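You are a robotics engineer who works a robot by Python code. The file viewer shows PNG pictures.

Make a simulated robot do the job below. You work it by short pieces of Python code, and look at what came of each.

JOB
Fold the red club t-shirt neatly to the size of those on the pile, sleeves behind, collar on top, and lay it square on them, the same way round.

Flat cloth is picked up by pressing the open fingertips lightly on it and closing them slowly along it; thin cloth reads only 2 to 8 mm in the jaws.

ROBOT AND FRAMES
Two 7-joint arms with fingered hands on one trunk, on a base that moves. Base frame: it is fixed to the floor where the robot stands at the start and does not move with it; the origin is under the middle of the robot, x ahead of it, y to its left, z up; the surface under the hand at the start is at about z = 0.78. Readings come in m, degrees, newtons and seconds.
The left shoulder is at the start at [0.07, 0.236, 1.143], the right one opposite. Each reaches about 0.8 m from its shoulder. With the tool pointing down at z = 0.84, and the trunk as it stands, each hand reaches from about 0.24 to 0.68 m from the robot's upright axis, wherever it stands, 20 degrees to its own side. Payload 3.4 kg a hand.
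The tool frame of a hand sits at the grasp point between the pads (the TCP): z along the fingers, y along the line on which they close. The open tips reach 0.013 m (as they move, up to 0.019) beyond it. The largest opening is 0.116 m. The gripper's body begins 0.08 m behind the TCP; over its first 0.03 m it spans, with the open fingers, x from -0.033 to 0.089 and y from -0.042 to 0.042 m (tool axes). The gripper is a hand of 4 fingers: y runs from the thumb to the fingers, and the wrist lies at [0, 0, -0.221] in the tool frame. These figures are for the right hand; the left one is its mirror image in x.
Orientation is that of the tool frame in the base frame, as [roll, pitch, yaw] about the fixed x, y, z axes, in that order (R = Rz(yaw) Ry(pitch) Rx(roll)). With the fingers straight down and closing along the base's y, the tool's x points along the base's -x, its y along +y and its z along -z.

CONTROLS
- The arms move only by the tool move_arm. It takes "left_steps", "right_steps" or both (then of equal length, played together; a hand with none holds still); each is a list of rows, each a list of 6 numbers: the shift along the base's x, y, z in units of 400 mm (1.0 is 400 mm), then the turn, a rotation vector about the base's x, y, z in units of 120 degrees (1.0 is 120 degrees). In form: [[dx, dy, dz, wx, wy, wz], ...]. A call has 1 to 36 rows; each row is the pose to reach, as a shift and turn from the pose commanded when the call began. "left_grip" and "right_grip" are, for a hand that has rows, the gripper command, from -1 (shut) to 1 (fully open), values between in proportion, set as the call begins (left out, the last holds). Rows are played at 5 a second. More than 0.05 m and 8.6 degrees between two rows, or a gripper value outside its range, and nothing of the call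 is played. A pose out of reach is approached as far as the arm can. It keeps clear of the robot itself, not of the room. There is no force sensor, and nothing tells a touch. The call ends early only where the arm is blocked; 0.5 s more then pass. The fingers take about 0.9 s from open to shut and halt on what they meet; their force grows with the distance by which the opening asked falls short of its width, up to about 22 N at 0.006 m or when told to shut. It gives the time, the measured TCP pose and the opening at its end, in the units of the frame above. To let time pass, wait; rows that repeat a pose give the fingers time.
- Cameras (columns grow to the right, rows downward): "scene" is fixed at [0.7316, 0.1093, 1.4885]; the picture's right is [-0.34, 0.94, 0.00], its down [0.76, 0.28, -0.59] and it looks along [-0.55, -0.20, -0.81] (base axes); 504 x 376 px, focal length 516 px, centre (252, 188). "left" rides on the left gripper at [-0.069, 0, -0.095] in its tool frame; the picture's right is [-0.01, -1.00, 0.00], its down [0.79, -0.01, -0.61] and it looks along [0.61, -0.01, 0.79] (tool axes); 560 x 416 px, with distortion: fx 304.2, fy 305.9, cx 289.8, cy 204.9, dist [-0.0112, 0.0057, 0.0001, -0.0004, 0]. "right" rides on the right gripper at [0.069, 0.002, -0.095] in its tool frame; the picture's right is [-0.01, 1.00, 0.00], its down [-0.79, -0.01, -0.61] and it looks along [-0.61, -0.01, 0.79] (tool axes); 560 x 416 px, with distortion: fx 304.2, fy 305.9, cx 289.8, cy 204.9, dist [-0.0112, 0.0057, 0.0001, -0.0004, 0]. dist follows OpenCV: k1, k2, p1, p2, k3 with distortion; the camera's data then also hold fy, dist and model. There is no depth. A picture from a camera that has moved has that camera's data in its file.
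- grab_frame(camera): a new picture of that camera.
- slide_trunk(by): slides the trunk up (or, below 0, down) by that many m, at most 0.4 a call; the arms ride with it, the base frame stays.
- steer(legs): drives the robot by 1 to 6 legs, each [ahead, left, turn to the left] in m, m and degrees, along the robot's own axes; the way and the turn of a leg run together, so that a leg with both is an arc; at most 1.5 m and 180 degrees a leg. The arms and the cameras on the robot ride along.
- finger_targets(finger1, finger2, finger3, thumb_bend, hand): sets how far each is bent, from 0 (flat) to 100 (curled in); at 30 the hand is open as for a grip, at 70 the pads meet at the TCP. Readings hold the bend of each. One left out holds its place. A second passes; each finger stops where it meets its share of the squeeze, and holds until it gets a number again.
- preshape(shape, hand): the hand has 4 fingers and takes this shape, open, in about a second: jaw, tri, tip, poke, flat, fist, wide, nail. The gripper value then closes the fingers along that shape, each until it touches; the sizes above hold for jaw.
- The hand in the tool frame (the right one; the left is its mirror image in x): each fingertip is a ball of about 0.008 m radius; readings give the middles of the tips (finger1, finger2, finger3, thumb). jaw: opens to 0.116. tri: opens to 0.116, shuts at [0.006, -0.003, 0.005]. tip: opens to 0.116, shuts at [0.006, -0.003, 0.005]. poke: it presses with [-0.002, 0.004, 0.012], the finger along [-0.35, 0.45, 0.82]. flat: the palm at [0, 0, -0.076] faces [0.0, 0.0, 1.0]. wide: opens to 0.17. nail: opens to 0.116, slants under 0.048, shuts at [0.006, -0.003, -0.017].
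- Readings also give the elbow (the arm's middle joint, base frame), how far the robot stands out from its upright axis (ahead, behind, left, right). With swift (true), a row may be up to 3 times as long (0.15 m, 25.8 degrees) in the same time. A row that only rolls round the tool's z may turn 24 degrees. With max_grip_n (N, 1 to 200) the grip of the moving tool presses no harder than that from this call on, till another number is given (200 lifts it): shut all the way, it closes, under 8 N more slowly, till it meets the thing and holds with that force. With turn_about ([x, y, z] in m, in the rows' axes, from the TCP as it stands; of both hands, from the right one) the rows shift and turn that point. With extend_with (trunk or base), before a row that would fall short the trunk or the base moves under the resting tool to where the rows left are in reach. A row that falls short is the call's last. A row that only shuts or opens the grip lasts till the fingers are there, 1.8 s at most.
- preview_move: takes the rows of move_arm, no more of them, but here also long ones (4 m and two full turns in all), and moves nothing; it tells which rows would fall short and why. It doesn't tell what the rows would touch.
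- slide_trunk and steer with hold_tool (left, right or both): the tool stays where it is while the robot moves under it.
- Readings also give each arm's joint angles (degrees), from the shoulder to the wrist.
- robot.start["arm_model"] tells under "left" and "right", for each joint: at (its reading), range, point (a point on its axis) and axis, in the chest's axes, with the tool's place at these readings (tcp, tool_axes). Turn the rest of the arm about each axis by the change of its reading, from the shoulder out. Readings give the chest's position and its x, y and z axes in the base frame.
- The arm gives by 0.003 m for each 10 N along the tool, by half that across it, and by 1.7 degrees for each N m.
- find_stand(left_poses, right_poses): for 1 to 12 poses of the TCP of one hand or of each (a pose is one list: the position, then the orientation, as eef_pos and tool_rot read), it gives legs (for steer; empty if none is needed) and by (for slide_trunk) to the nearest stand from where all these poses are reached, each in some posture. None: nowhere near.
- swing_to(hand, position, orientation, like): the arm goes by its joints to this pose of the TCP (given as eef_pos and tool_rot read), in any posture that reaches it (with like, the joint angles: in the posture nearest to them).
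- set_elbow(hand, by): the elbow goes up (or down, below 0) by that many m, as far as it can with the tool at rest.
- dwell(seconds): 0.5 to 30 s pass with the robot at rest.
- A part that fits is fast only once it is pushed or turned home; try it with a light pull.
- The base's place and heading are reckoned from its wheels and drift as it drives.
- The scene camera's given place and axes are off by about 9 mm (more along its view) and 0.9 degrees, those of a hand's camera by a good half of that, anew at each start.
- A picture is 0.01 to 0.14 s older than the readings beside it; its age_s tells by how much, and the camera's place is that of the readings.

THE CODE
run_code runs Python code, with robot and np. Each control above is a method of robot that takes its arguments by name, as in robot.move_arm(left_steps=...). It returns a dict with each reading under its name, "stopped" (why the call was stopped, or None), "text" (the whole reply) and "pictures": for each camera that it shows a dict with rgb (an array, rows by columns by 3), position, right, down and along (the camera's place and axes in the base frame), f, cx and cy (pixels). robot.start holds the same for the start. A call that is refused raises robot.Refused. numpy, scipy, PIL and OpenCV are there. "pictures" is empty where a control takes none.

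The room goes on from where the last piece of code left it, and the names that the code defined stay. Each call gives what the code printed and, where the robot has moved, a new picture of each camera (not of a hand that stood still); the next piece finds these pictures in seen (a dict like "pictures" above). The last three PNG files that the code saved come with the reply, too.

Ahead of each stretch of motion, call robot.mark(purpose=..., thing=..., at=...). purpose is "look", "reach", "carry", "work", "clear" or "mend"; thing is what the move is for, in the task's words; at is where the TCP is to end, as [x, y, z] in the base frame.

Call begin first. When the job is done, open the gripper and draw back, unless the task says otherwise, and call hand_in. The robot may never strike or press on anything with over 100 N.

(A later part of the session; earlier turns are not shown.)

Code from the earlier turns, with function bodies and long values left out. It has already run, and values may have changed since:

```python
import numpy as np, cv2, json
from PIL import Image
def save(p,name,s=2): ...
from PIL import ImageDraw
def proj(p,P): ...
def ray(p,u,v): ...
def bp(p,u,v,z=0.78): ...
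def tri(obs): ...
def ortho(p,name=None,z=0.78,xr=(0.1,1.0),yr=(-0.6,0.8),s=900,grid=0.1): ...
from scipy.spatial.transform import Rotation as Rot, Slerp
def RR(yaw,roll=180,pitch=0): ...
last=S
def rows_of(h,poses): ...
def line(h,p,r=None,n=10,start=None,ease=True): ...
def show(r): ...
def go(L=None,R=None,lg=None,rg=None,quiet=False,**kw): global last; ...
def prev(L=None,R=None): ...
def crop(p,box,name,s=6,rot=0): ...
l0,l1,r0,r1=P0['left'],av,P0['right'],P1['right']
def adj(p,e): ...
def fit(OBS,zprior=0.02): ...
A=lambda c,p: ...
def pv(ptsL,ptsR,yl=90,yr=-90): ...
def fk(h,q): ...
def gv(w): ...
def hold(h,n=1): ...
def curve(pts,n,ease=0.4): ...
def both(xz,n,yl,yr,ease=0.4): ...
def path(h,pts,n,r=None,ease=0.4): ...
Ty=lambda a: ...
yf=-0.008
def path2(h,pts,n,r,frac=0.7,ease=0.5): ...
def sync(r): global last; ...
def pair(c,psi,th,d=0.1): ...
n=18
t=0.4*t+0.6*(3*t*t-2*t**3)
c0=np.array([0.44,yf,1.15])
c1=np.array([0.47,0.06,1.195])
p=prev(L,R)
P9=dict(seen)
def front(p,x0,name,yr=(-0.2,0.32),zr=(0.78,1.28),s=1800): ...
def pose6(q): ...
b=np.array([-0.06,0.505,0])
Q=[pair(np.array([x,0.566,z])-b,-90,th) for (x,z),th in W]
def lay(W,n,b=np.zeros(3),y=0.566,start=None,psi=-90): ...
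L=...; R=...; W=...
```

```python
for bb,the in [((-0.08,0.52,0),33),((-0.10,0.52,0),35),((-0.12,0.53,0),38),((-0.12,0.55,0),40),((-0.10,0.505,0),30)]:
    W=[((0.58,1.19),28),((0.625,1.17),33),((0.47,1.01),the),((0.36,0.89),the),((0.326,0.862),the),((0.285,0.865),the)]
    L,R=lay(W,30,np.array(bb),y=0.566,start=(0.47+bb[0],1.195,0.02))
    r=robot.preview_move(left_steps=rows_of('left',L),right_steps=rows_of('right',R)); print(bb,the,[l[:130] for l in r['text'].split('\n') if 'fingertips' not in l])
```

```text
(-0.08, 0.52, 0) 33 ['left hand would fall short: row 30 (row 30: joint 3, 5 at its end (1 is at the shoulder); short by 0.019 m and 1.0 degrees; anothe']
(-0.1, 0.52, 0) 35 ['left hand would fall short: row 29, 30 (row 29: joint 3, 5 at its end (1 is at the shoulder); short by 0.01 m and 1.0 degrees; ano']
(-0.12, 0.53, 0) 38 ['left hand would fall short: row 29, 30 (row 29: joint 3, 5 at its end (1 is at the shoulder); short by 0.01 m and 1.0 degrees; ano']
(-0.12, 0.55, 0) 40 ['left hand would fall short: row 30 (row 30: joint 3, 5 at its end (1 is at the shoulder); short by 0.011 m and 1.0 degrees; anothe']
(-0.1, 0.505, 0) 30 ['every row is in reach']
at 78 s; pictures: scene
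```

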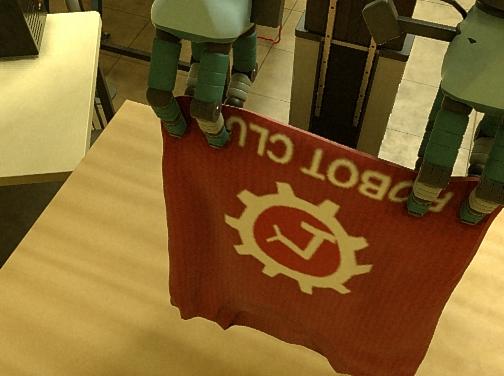

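```python
robot.mark(purpose='carry',thing='red club t-shirt, to the pile',at=[0.35,0.67,1.195])
r=robot.steer(legs=[[-0.12,0.51,0]]); show(r); print(r['text'][:300])
```

```text
t 81.5 stopped None
left [0.3533, 0.6751, 1.1951] [159.9, -0.3, 90.2] w 0.0063 j [98.2, 51.3, -83.5, 120.3, -98.0, 91.4, -111.5] elb [0.143, 0.947, 1.354]
right [0.3541, 0.4749, 1.1951] [-160.2, 0.0, -89.6] w 0.0135 j [90.2, 25.7, -75.7, 108.6, -105.3, 100.5, 79.2] elb [0.214, 0.186, 1.331]
base [-0.1186, 0.5115, -0.0] chest [-0.1113, 0.5129, 1.323]
time: 81.5
left_eef_pos: [0.3533, 0.6751, 1.1951]
left_tool_rot: [159.9, -0.3, 90.2]
left_width: 0.0063
left_shape: jaw
left_bend: [63.0, 68.0, 71.0, 70.0]
left_fingertips: [[-0.0196, 0.0188, 0.0043], [0.0193, 0.0125, 0.0023], [0.0191, -0.0081, 0.0001], [-0.0192, -0.0016, 0.0033]]
left_joint angles:
at 82 s; pictures: scene, right, left
```

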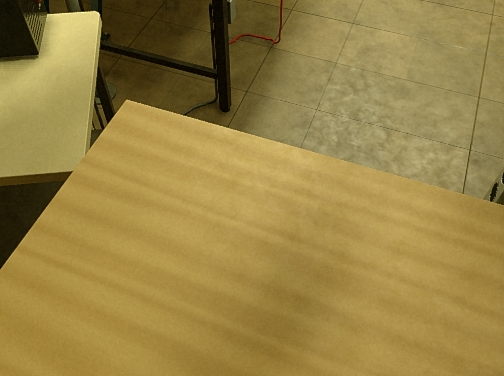

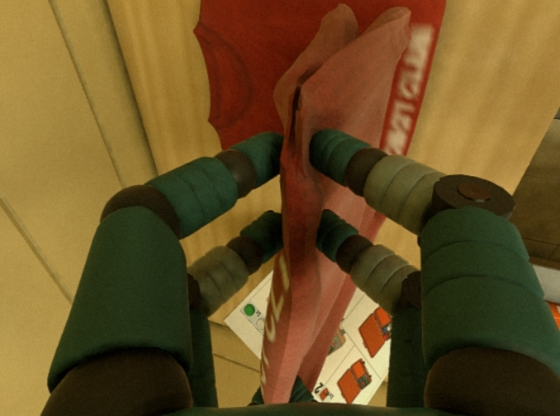

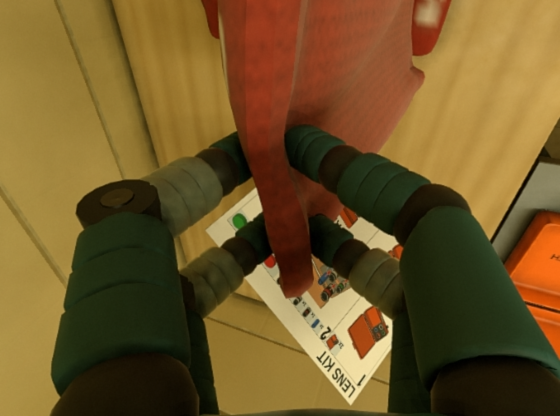

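```python
P10=dict(seen); sync(r)
ortho(A('right',P10['right']),'a.png',z=0.83,xr=(0.1,0.9),yr=(0.35,0.95),s=1300,grid=0.05)
ortho(A('left',P10['left']),'b.png',z=0.83,xr=(0.1,0.9),yr=(0.35,0.95),s=1300,grid=0.05)
ortho(A('left',l1),'c.png',z=0.83,xr=(0.1,0.9),yr=(0.35,0.95),s=1300,grid=0.05)
```

```text
at 82 s; pictures: a.png, b.png, c.png
```

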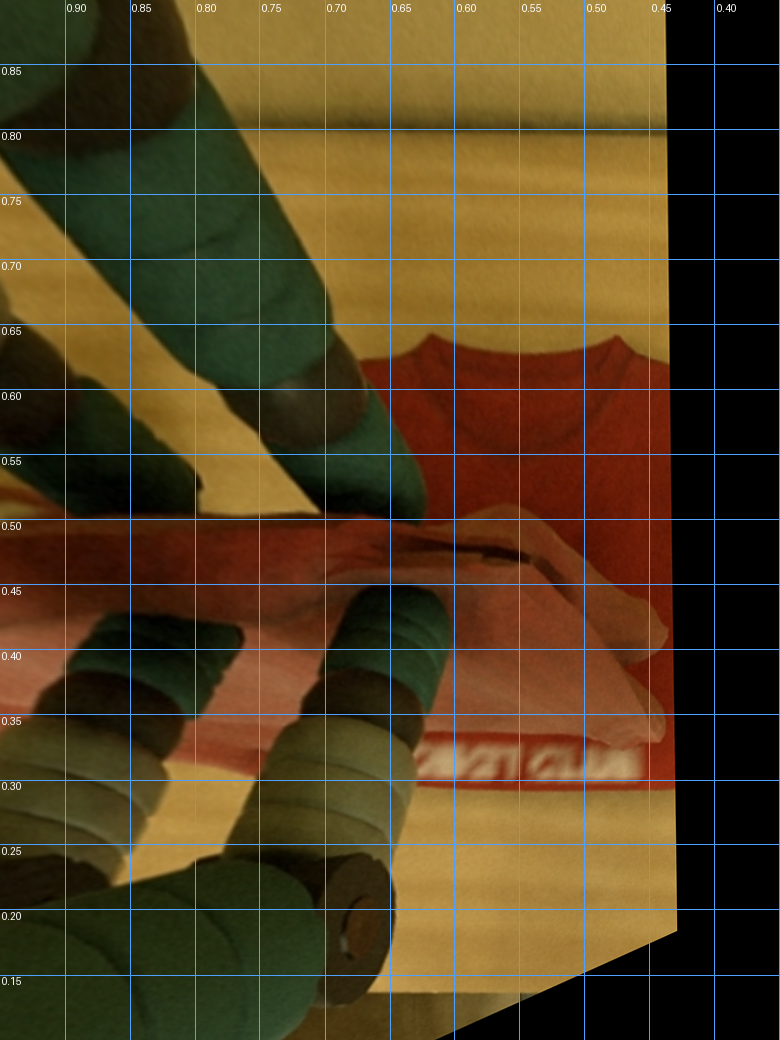

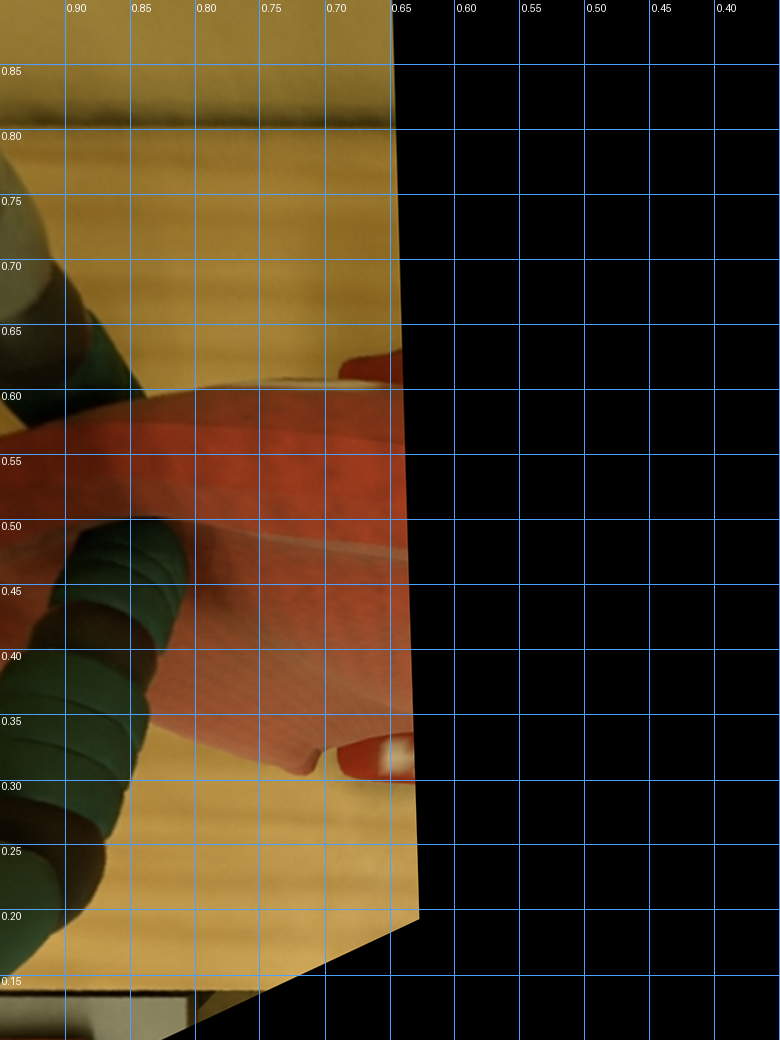

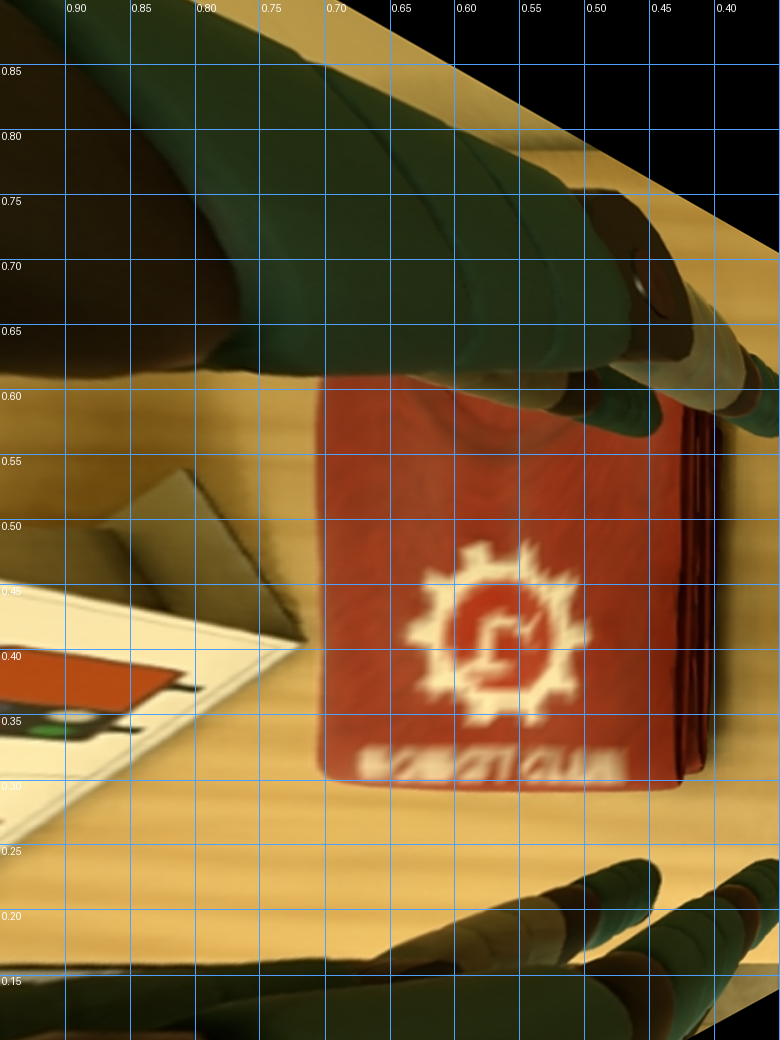

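```python
def glide(W,n,ease=0.5):
    # W: list of (x,y,z,tilt) for the middle between the hands, first is the start
    c=curve([(x,y,z,th/1000) for x,y,z,th in W],n,ease)
    Q=[pair((x,y,z),-90,th*1000) for x,y,z,th in c]
    return [q[0] for q in Q],[q[1] for q in Q]
yc=0.551
W1=[(0.3537,0.575,1.195,20),(0.50,0.557,1.192,31),(0.612,yc,1.178,40)]
L,R=glide(W1,16,0.8)
W2=[W1[-1],(0.59,yc,1.14,39),(0.47,yc,1.01,36),(0.37,yc,0.90,34),(0.326,yc,0.864,33),(0.29,yc,0.867,33)]
L2,R2=glide(W2,20)
p=prev(L+L2,R+R2)
if 'every row' in p['text']:
    robot.mark(purpose='carry',thing='red club t-shirt, over the collar end of the pile',at=[0.612,yc+0.1,1.178])
    r=go(L,R)
```

```text
every row is in reach
left fingertips at the last pose, as now bent (base frame): [[0.307, 0.633, 0.874], [0.3, 0.671, 0.872], [0.283, 0.671, 0.863], [0.29, 0.632, 0.864]]
right fingertips at the last pose, as now bent (base frame): [[0.282, 0.433, 0.859], [0.281, 0.471, 0.858], [0.298, 0.471, 0.87], [0.298, 0.434, 0.87]]
t 87.4 stopped None
left [0.6111, 0.6522, 1.1784] [140.1, 0.0, 90.1] w 0.005 j [91.9, 22.4, -87.8, 63.7, -118.0, 64.0, -132.9] elb [0.217, 0.829, 1.333]
right [0.6114, 0.4527, 1.178] [-140.2, 0.0, -89.9] w 0.0127 j [88.9, 10.2, -81.8, 55.1, -124.7, 67.9, 49.0] elb [0.229, 0.259, 1.322]
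base [-0.1187, 0.5115, -0.0] chest [-0.1103, 0.5147, 1.323]
at 88 s; pictures: scene, right, left
```

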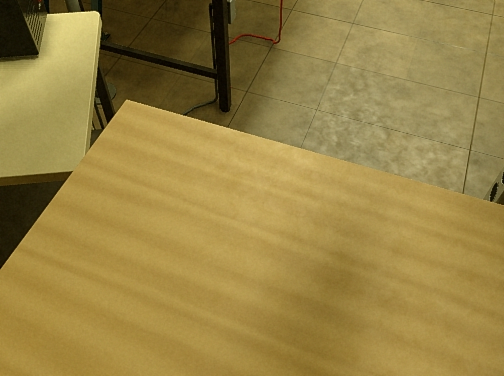

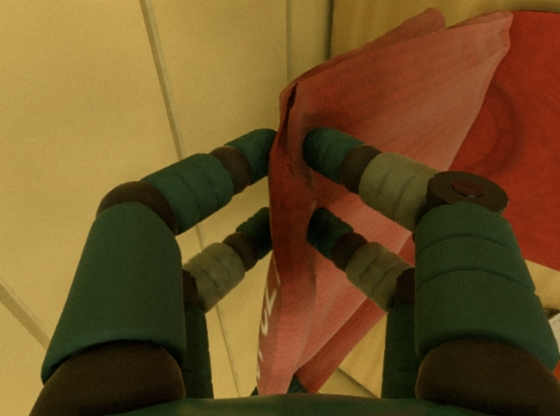

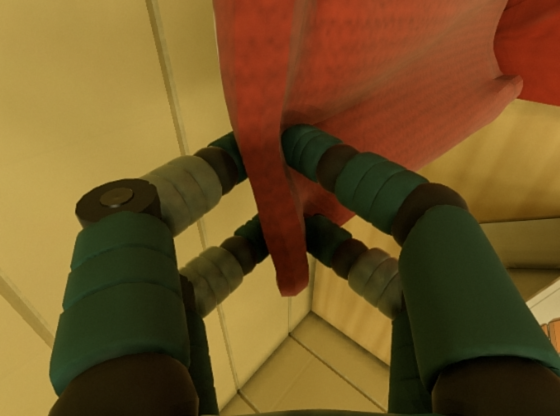

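```python
P11=dict(seen)
for z in (0.875,0.89,0.905):
    print(z,'hemR',bp(A('right',P11['right']),512,13,z).round(3),'shR',bp(A('right',P11['right']),437,8,z).round(3),'hemL',bp(A('left',P11['left']),521,88,z).round(3))
ortho(A('right',P11['right']),'a.png',z=0.83,xr=(0.3,0.9),yr=(0.35,0.95),s=1300,grid=0.05)
ortho(A('left',P11['left']),'b.png',z=0.83,xr=(0.3,0.9),yr=(0.35,0.95),s=1300,grid=0.05)
print(last['left_fingertips'],last['right_fingertips'])
```

```text
0.875 hemR [0.6   0.413 0.875] shR [0.666 0.412 0.875] hemL [0.578 0.67  0.875]
0.89 hemR [0.598 0.412 0.89 ] shR [0.662 0.411 0.89 ] hemL [0.577 0.666 0.89 ]
0.905 hemR [0.596 0.41  0.905] shR [0.657 0.41  0.905] hemL [0.576 0.663 0.905]
[[-0.0193, 0.0188, 0.0042], [0.019, 0.0133, 0.0015], [0.0183, -0.0073, 0.0005], [-0.0199, -0.0002, 0.0027]] [[0.0183, 0.0109, 0.0017], [-0.0185, 0.0103, 0.0028], [-0.0188, -0.0093, 0.0029], [0.018, -0.0093, 0.0028]]
at 88 s; pictures: a.png, b.png
```

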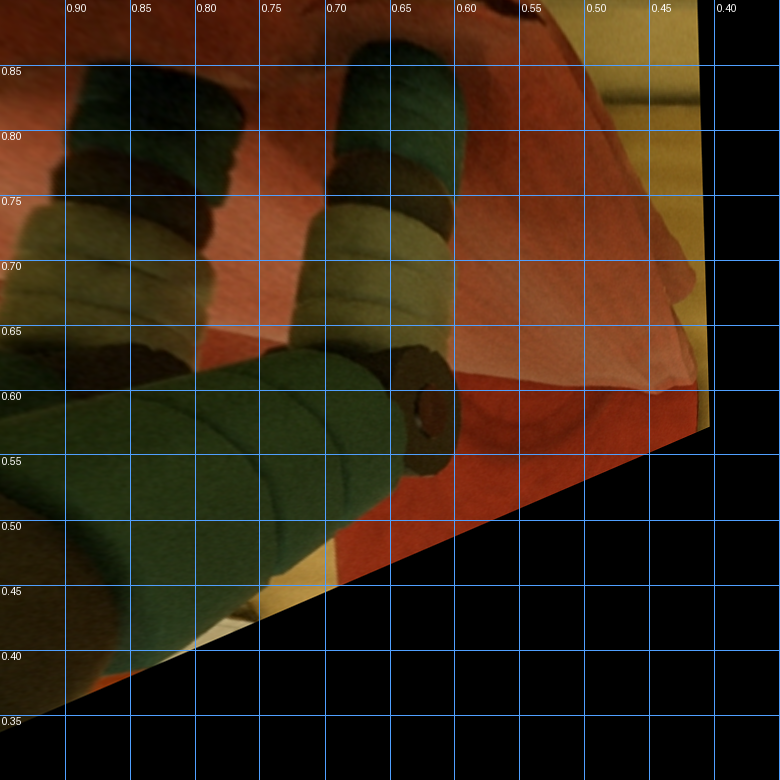

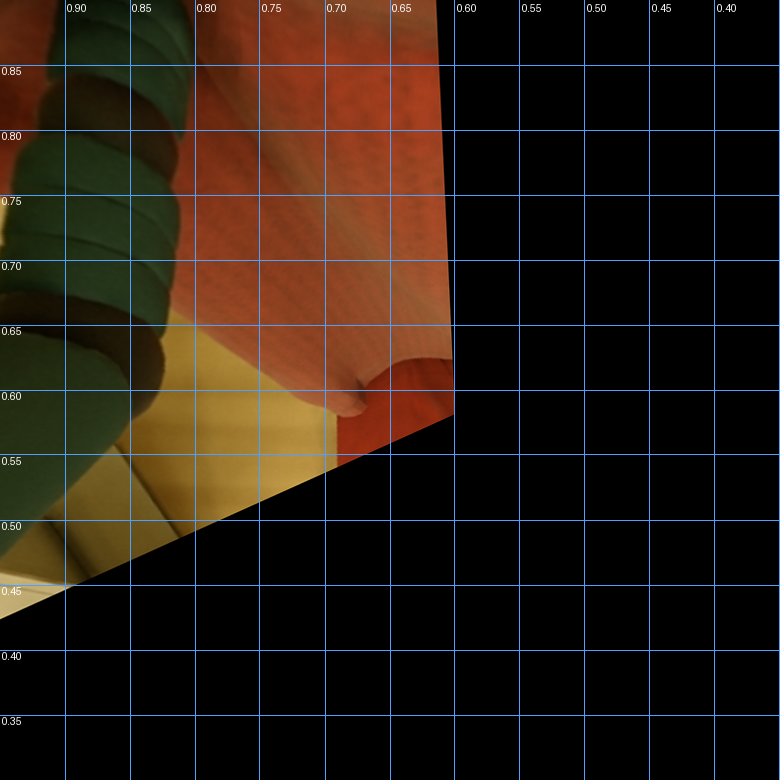

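```python
yc=0.553
W2=[(0.612,0.551,1.178,40),(0.628,yc,1.155,41),(0.628,yc,1.135,41),(0.585,yc,1.10,40),(0.47,yc,0.995,37),(0.38,yc,0.91,35),(0.345,yc,0.879,35)]
L,R=glide(W2,30,0.75)
p=prev(L,R)
if 'every row' in p['text']:
    robot.mark(purpose='carry',thing='red club t-shirt, lay it on the pile',at=[0.345,yc+0.1,0.879])
    r=go(L,R)
```

```text
every row is in reach
left fingertips at the last pose, as now bent (base frame): [[0.362, 0.635, 0.887], [0.356, 0.673, 0.885], [0.339, 0.673, 0.875], [0.346, 0.634, 0.877]]
right fingertips at the last pose, as now bent (base frame): [[0.336, 0.435, 0.871], [0.336, 0.473, 0.871], [0.354, 0.473, 0.883], [0.354, 0.436, 0.883]]
t 95.4 stopped None
left [0.3438, 0.6543, 0.8792] [145.1, 0.2, 90.2] w 0.005 j [67.0, 39.8, -115.2, 109.3, -163.9, 62.4, -77.8] elb [0.157, 0.907, 1.223]
right [0.3438, 0.4535, 0.8795] [-144.9, 0.1, -89.9] w 0.0127 j [57.3, 28.0, -104.0, 102.5, -164.1, 71.1, 97.6] elb [0.166, 0.176, 1.18]
base [-0.1187, 0.5115, -0.0] chest [-0.1121, 0.5147, 1.3227]
at 96 s; pictures: scene, right, left
```

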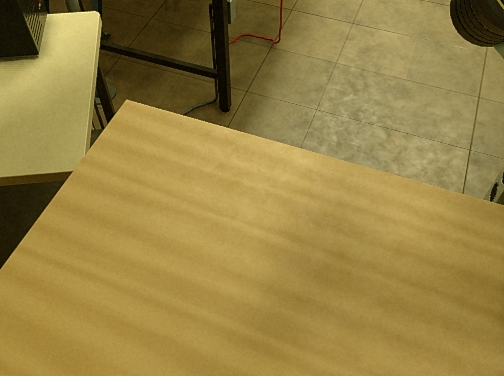

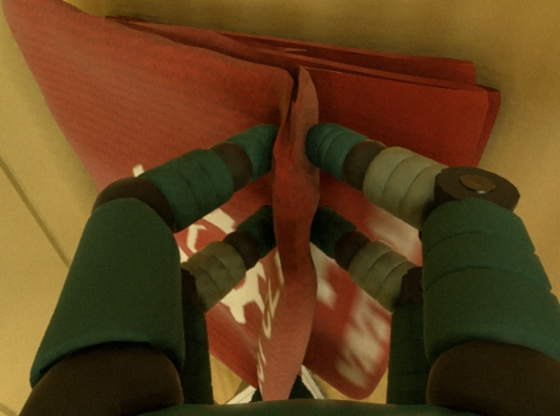

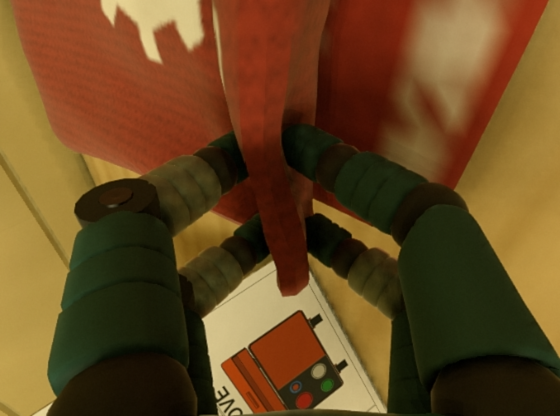

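```python
P12=dict(seen)
ortho(A('right',P12['right']),'a.png',z=0.83,xr=(0.22,0.72),yr=(0.35,0.78),s=2000,grid=0.05)
ortho(A('left',P12['left']),'b.png',z=0.83,xr=(0.22,0.72),yr=(0.5,0.85),s=2000,grid=0.05)
save(P12['right'],'c.png',2.5)
```

```text
at 96 s; pictures: a.png, b.png, c.png
```

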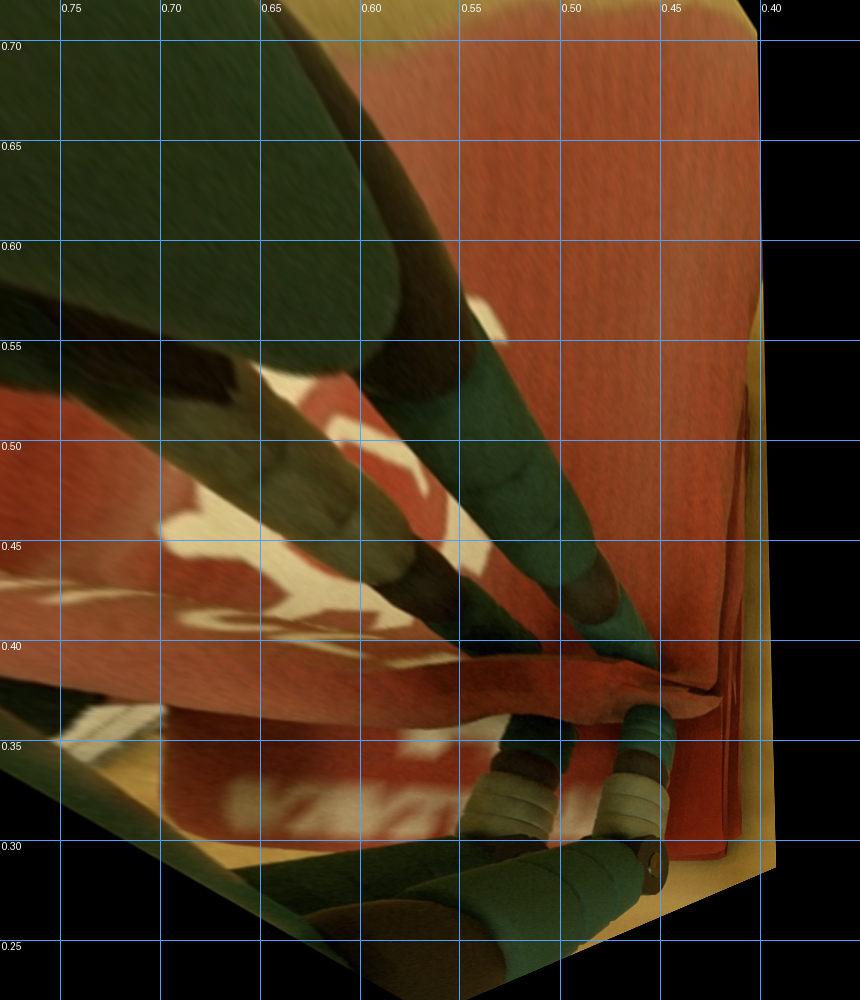

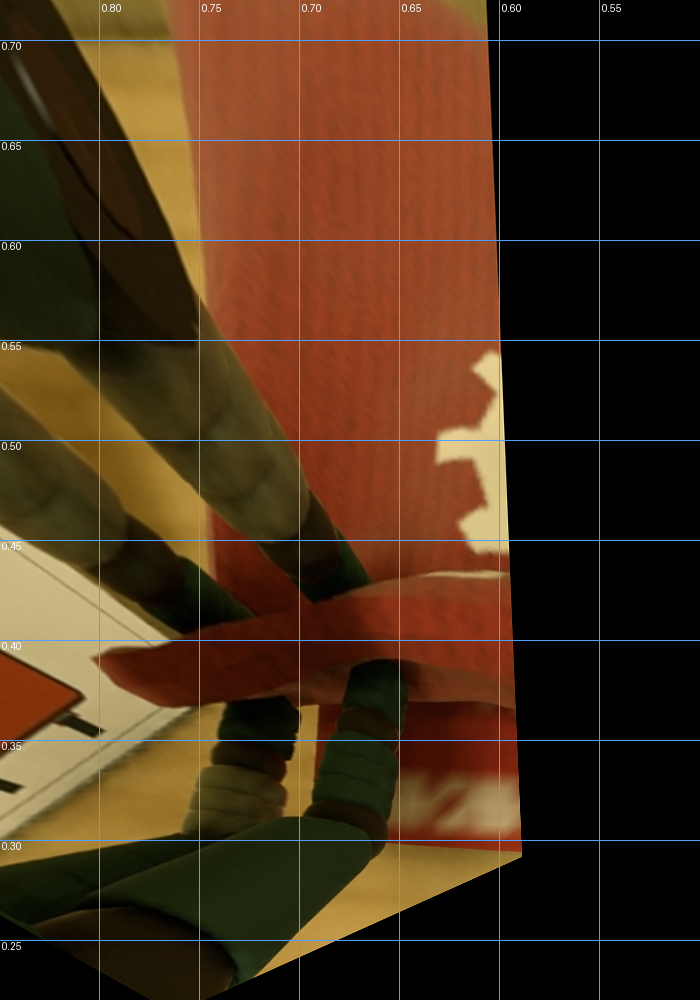

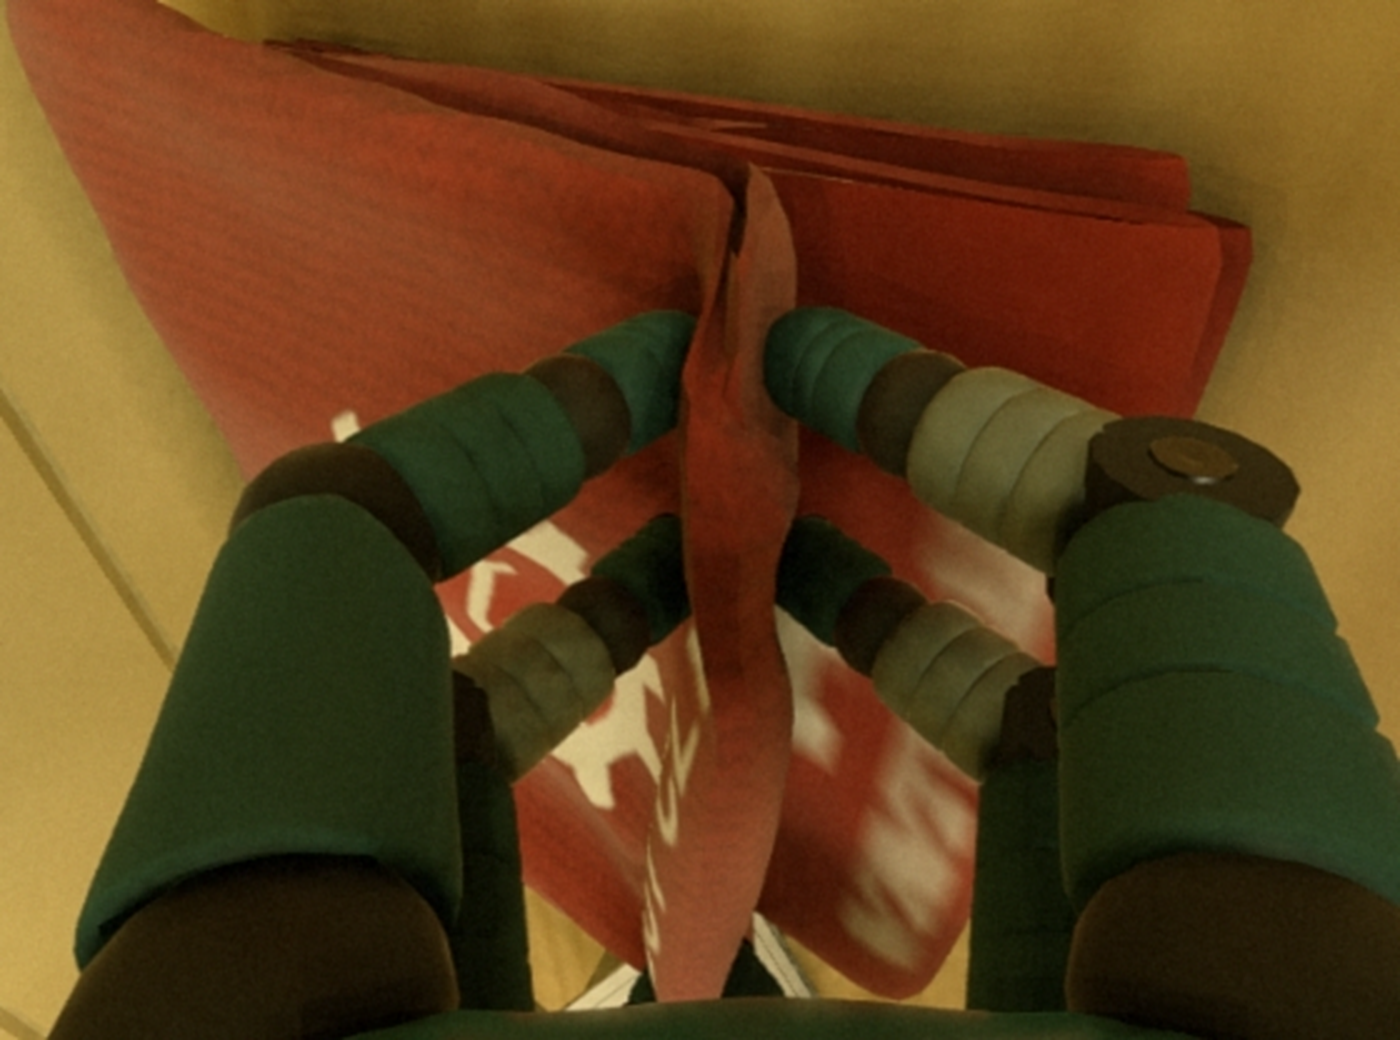

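```python
yc=0.554
L,R=glide([(0.345,0.553,0.879,35),(0.322,yc,0.867,35)],4)
L2,R2=glide([(0.322,yc,0.867,35),(0.305,yc,0.877,34),(0.295,yc,0.90,31)],6)
p=prev(L+L2,R+R2)
if 'every row' in p['text']:
    robot.mark(purpose='carry',thing='red club t-shirt, set its fold on the edge of the pile',at=[0.322,yc+0.1,0.867])
    r=go(L,R,quiet=True)
    robot.mark(purpose='clear',thing='red club t-shirt, let go on the pile',at=[0.295,yc+0.1,0.90])
    r=go(hold('left')+L2,hold('right')+R2,gv(0.08),gv(0.08))
```

```text
every row is in reach
left fingertips at the last pose, as now bent (base frame): [[0.313, 0.636, 0.906], [0.306, 0.674, 0.905], [0.288, 0.674, 0.896], [0.296, 0.635, 0.897]]
right fingertips at the last pose, as now bent (base frame): [[0.286, 0.436, 0.893], [0.286, 0.474, 0.892], [0.304, 0.474, 0.903], [0.304, 0.437, 0.903]]
t 99.6 stopped None
left [0.2941, 0.6558, 0.9] [149.2, 0.1, 90.1] w 0.078 j [84.2, 35.8, -133.1, 120.6, -157.5, 63.5, -64.4] elb [0.183, 0.895, 1.28]
right [0.2944, 0.4553, 0.9002] [-149.0, 0.1, -90.0] w 0.0815 j [64.1, 28.7, -110.4, 113.1, -157.7, 76.5, 103.9] elb [0.178, 0.171, 1.204]
base [-0.1187, 0.5115, -0.0] chest [-0.1125, 0.5147, 1.3232]
at 100 s; pictures: scene, right, left
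```

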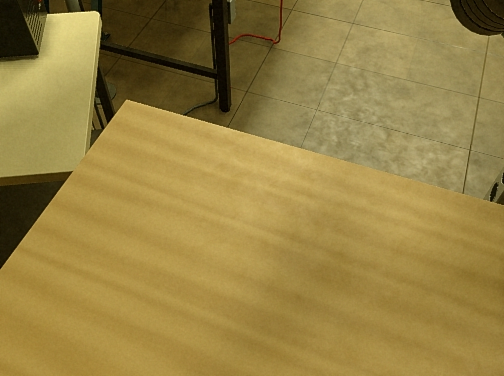

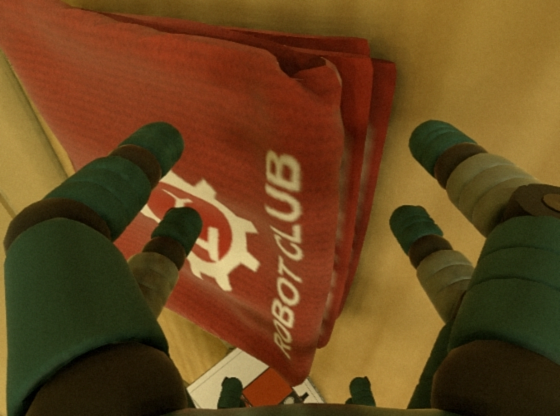

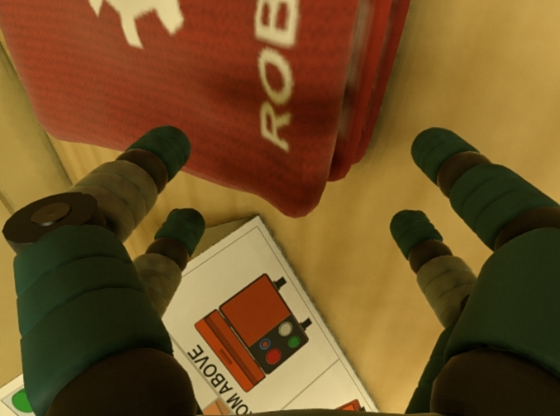

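```python
L=path('left',[(0.30,0.654,0.97),(0.37,0.63,1.15)],14,r=pair((0,0,0),-90,10)[0][1])
R=path('right',[(0.305,0.445,0.97),(0.46,0.37,1.15)],14,r=pair((0,0,0),-90,0)[1][1])
p=prev(L,R)
if 'every row' in p['text']:
    robot.mark(purpose='clear',thing='red club t-shirt, draw back from the pile',at=[0.46,0.37,1.15])
    r=go(L,R,1,1)
```

```text
every row is in reach
left fingertips at the last pose, as now bent (base frame): [[0.417, 0.612, 1.154], [0.418, 0.65, 1.155], [0.323, 0.65, 1.138], [0.323, 0.612, 1.138]]
right fingertips at the last pose, as now bent (base frame): [[0.41, 0.352, 1.145], [0.411, 0.39, 1.146], [0.507, 0.39, 1.145], [0.508, 0.352, 1.145]]
t 103.0 stopped None
left [0.369, 0.6312, 1.1505] [170.1, 0.1, 89.8] w 0.115 j [111.6, 36.9, -106.5, 105.8, -83.5, 78.3, -113.5] elb [0.174, 0.894, 1.402]
right [0.4592, 0.3712, 1.1502] [180.0, -0.1, -90.2] w 0.116 j [91.6, 25.4, -83.0, 68.0, -91.7, 97.6, 43.0] elb [0.215, 0.188, 1.334]
base [-0.1187, 0.5115, -0.0] chest [-0.1113, 0.5144, 1.3229]
at 103 s; pictures: scene, right, left
```

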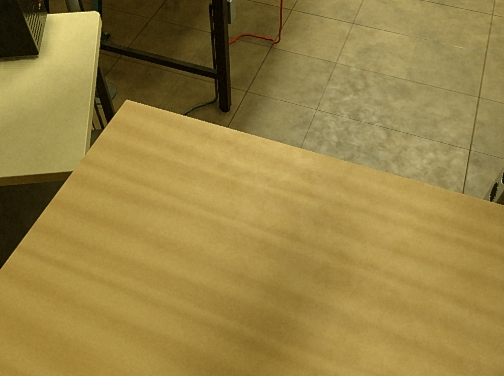

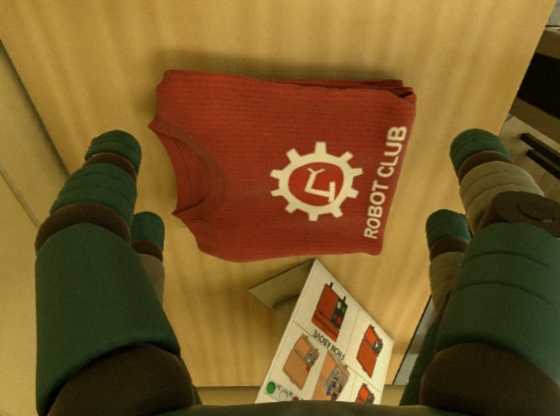

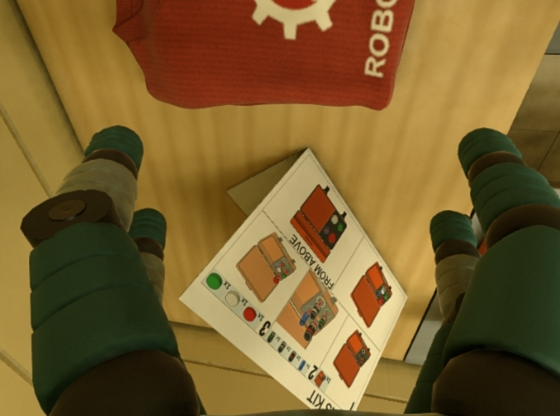

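```python
P13=dict(seen)
fr=[robot.grab_frame(camera='right')['pictures']['right'] for i in range(3)]
rr=dict(fr[0]); rr['rgb']=np.mean([f['rgb'] for f in fr],0)
X,e=tri([(A('right',rr),366,238),(A('left',P13['left']),365,75)]);print('R top corner',X,e)
X,e=tri([(A('right',rr),171,214),(A('left',P13['left']),112,30)]);print('neck tip',X,e)
print('card',bp(A('right',rr),315,258,0.781),bp(A('left',P13['left']),308,148,0.781))
def over(p,name,z):
    xr=(0.22,0.72);yr=(0.33,0.78);s=2000
    I=ortho(p,None,z=z,xr=xr,yr=yr,s=s,grid=0.05);D=ImageDraw.Draw(I)
    out=[(0.292,0.415),(0.618,0.415),(0.642,0.475),(0.628,0.546),(0.642,0.617),(0.62,0.692),(0.298,0.692),(0.292,0.415)]
    D.line([((yr[1]-y)*s,(xr[1]-x)*s) for x,y in out],fill=(0,255,0),width=2);I.save(name)
over(A('right',rr),'a.png',0.85);over(A('left',P13['left']),'b.png',0.85);crop(rr,(130,50,440,280),'c.png',4)
```

```text
R top corner [0.33616843 0.65159356 0.87187263] [array([-0.6,  0.2]), array([ 0.9, -0.3])]
neck tip [0.66423182 0.61946467 0.83927649] [array([-0.2,  0.2]), array([ 0.3, -0.2])]
card [0.40918992 0.79452465 0.781     ] [0.40834302 0.79397948 0.781     ]
at 103 s; pictures: a.png, b.png, c.png
```

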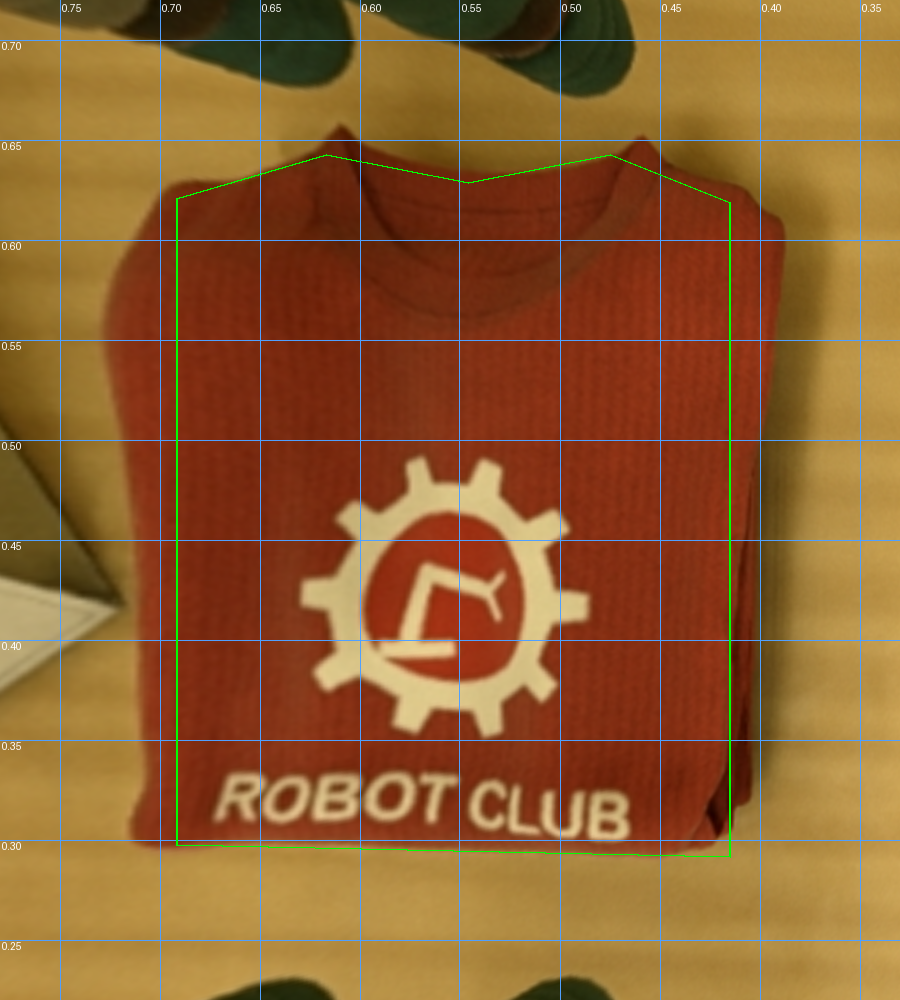

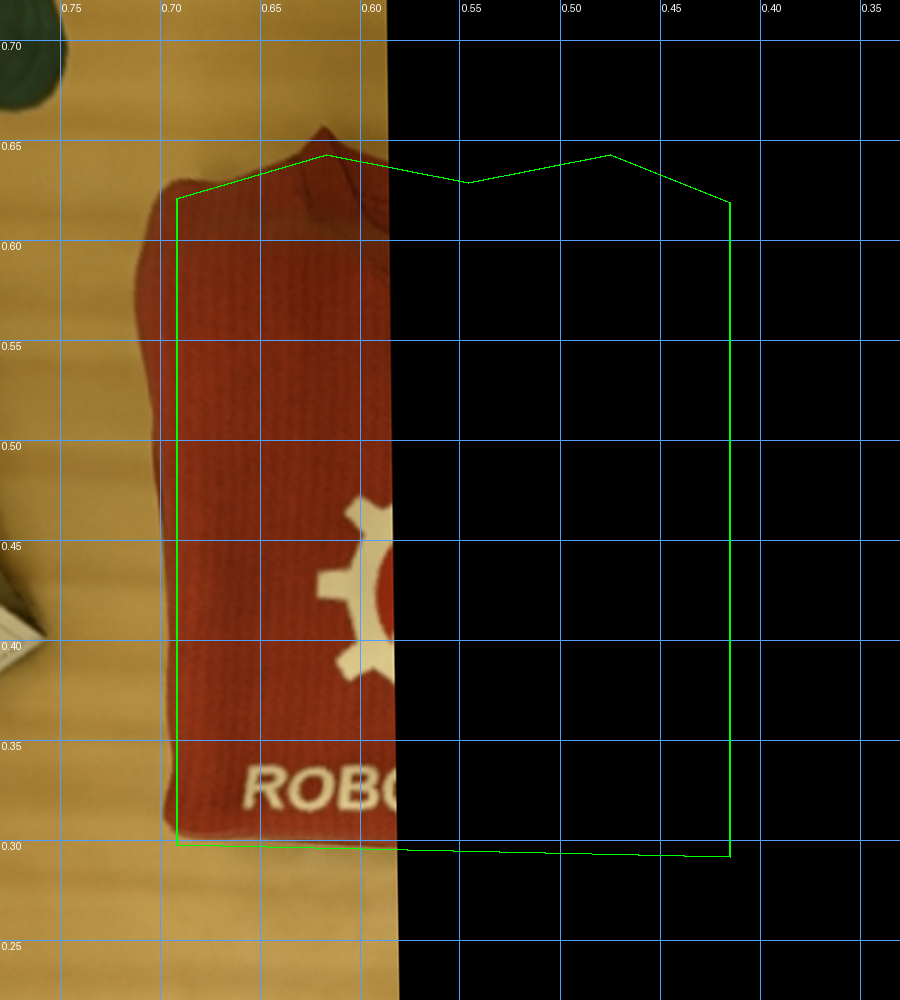

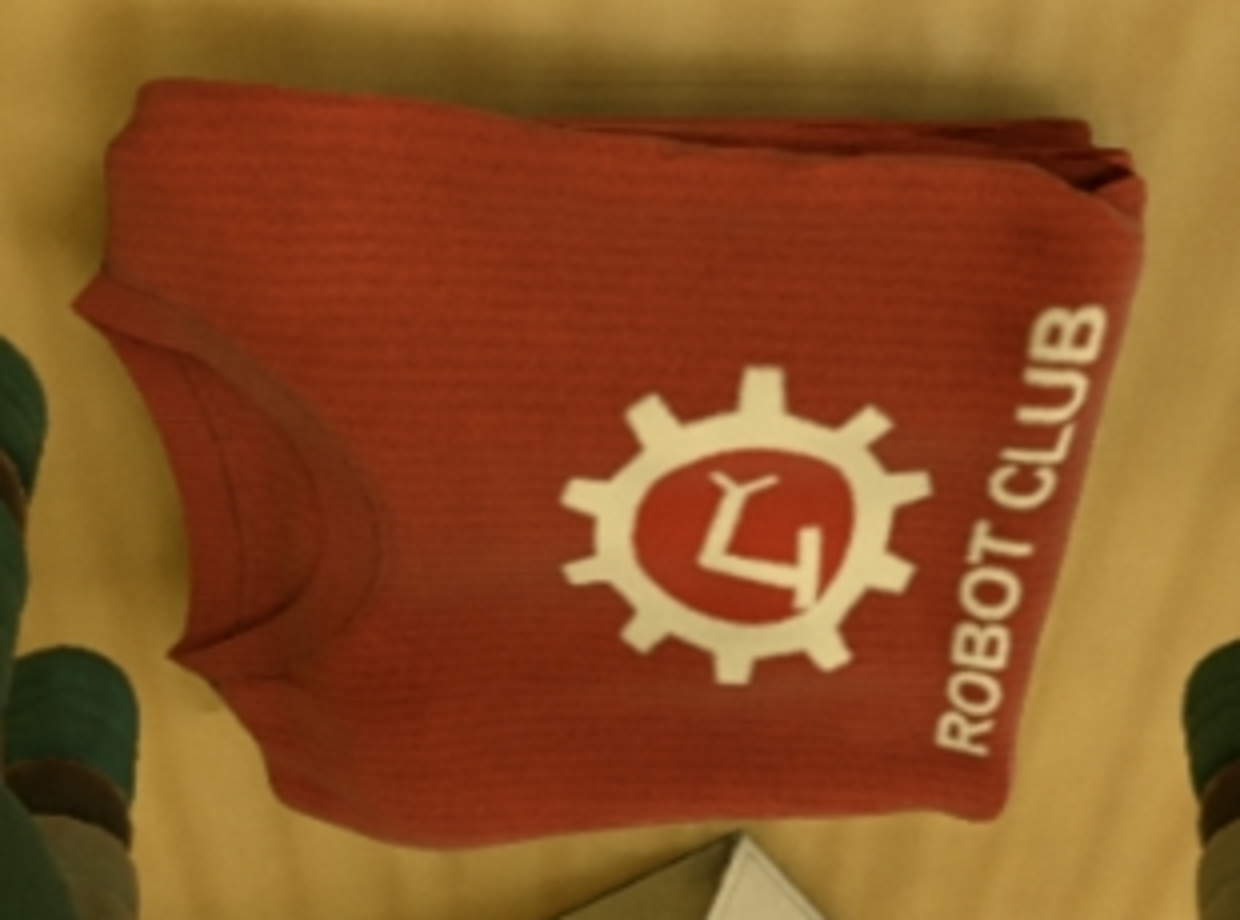

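```python
print('card top near',tri([(A('right',P10['right']),224,320),(A('left',P10['left']),206,229),(A('left',P13['left']),180,297)]))
print('card bottom far',tri([(A('right',rr),394,341),(A('left',P13['left']),408,297)]))
print('card top far',bp(A('left',P10['left']),351,405,1.07))
for b in [(0.0,0,-0.2),(0.06,0,-0.2),(0.11,0,-0.18),(0.11,-0.05,-0.15)]:
  for th in (0,15):
    b=np.array(b)
    ql,qr=pair((0,0,0),-90,th)
    L=[(np.array(p)-b,ql[1]) for p in [(0.48,0.65,0.97),(0.56,0.745,0.92),(0.56,0.745,0.845),(0.56,0.715,0.845)]]
    R=[(np.array(p)-b,qr[1]) for p in [(0.5,0.36,0.97),(0.557,0.345,0.92),(0.557,0.345,0.841),(0.557,0.388,0.841)]]
    r=robot.preview_move(left_steps=rows_of('left',L),right_steps=rows_of('right',R)); print(b,th,[l[:150] for l in r['text'].split('\n') if 'fingertips' not in l])
```

```text
card top near (array([0.52975801, 0.8755928 , 1.04269686]), [array([ 0.3, -0.2]), array([ 0.2, -0.2]), array([-0.4,  0.5])])
card bottom far (array([0.16962388, 1.13734203, 0.78476007]), [array([ 0.6, -0.1]), array([-0.8,  0.1])])
card top far [0.29537569 1.15500784 1.07      ]
[ 0.   0.  -0.2] 0 ['left hand would fall short: row 2, 3, 4 (row 2: the arm is stretched; short by 0.044 m and 0.0 degrees; no clear posture reaches the last pose from he', 'right hand would fall short: row 2, 3, 4 (row 2: the arm is stretched; short by 0.035 m and 0.0 degrees; no clear posture reaches the last pose from h']
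[ 0.   0.  -0.2] 15 ['every row is in reach']
[ 0.06  0.   -0.2 ] 0 ['every row is in reach']
[ 0.06  0.   -0.2 ] 15 ['every row is in reach']
[ 0.11  0.   -0.18] 0 ['every row is in reach']
[ 0.11  0.   -0.18] 15 ['every row is in reach']
[ 0.11 -0.05 -0.15] 0 ['every row is in reach']
[ 0.11 -0.05 -0.15] 15 ['every row is in reach']
at 103 s; pictures: scene
```

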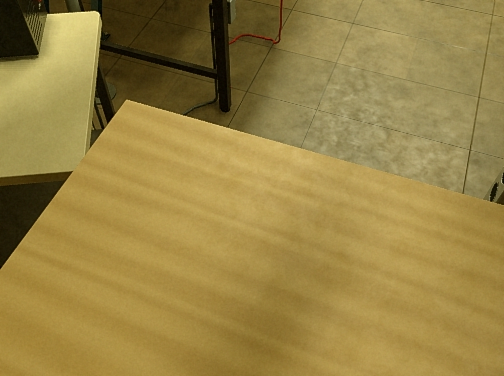

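```python
robot.mark(purpose='reach',thing='red club t-shirt, flared shoulder edges',at=[0.46,0.37,0.95])
r=robot.slide_trunk(by=-0.2); sync(r)
ql,qr=pair((0,0,0),-90,15)
L=path('left',[(0.48,0.70,0.94),(0.553,0.745,0.90),(0.56,0.746,0.853)],12,r=ql[1],ease=0.7)
R=path('right',[(0.52,0.355,0.93),(0.563,0.348,0.885),(0.567,0.348,0.844)],12,r=qr[1],ease=0.7)
p=prev(L,R)
if 'every row' in p['text']:
    robot.mark(purpose='reach',thing='red club t-shirt, flared shoulder edges',at=[0.567,0.348,0.844])
    r=go(L,R,gv(0.04),gv(0.05))
```

```text
every row is in reach
left fingertips at the last pose, as now bent (base frame): [[0.625, 0.727, 0.865], [0.625, 0.765, 0.865], [0.497, 0.765, 0.831], [0.498, 0.727, 0.831]]
right fingertips at the last pose, as now bent (base frame): [[0.505, 0.329, 0.821], [0.505, 0.367, 0.821], [0.632, 0.368, 0.855], [0.632, 0.33, 0.855]]
t 109.7 stopped None
left [0.5605, 0.7458, 0.8521] [165.2, 0.0, 90.0] w 0.04 j [91.0, 24.1, -105.9, 48.8, -85.4, 65.3, -154.6] elb [0.214, 0.838, 1.121]
right [0.567, 0.3484, 0.8434] [-165.2, -0.1, -89.7] w 0.05 j [82.7, 15.2, -88.4, 42.0, -101.6, 71.3, 28.4] elb [0.225, 0.236, 1.091]
base [-0.1187, 0.5115, -0.0] chest [-0.1113, 0.5146, 1.1243]
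at 110 s; pictures: scene, right, left
```

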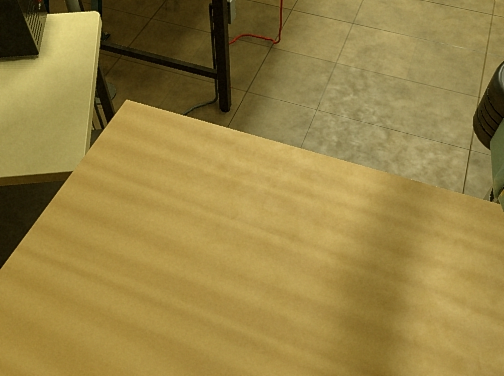

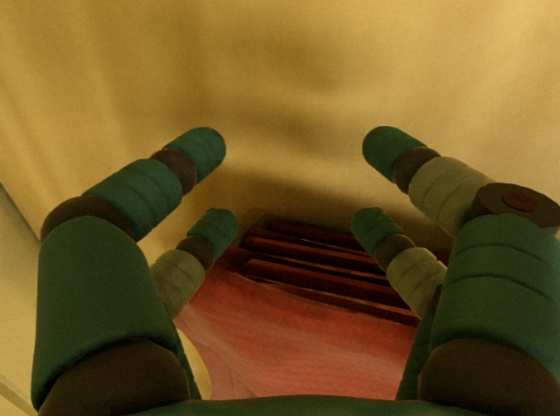

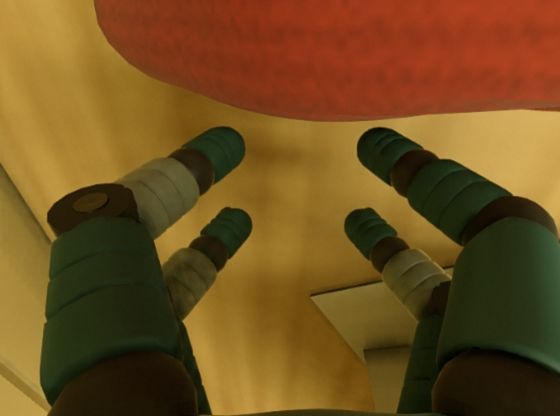

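```python
P14=dict(seen)
im=np.clip((np.array(P14['right']['rgb'])/255.)**0.6*255,0,255); q=dict(P14['right']);q['rgb']=im
crop(q,(150,180,450,416),'a.png',4)
pr=A('right',P14['right']); pl=A('left',P14['left'])
for u,v in [(225,268),(300,295),(410,326)]:
    print([bp(pr,u,v,z).round(3) for z in (0.83,0.84,0.85)])
for u,v in [(130,72),(250,113),(350,121),(550,110)]:
    print([bp(pl,u,v,z).round(3) for z in (0.85,0.86,0.87)])
```

```text
[array([0.609, 0.411, 0.83 ]), array([0.602, 0.398, 0.84 ]), array([0.596, 0.385, 0.85 ])]
[array([0.565, 0.421, 0.83 ]), array([0.563, 0.407, 0.84 ]), array([0.56 , 0.393, 0.85 ])]
[array([0.504, 0.428, 0.83 ]), array([0.508, 0.413, 0.84 ]), array([0.511, 0.399, 0.85 ])]
[array([0.624, 0.703, 0.85 ]), array([0.615, 0.7  , 0.86 ]), array([0.606, 0.697, 0.87 ])]
[array([0.58 , 0.713, 0.85 ]), array([0.576, 0.709, 0.86 ]), array([0.572, 0.705, 0.87 ])]
[array([0.547, 0.712, 0.85 ]), array([0.546, 0.708, 0.86 ]), array([0.546, 0.704, 0.87 ])]
[array([0.496, 0.704, 0.85 ]), array([0.501, 0.701, 0.86 ]), array([0.506, 0.698, 0.87 ])]
at 110 s; pictures: a.png
```

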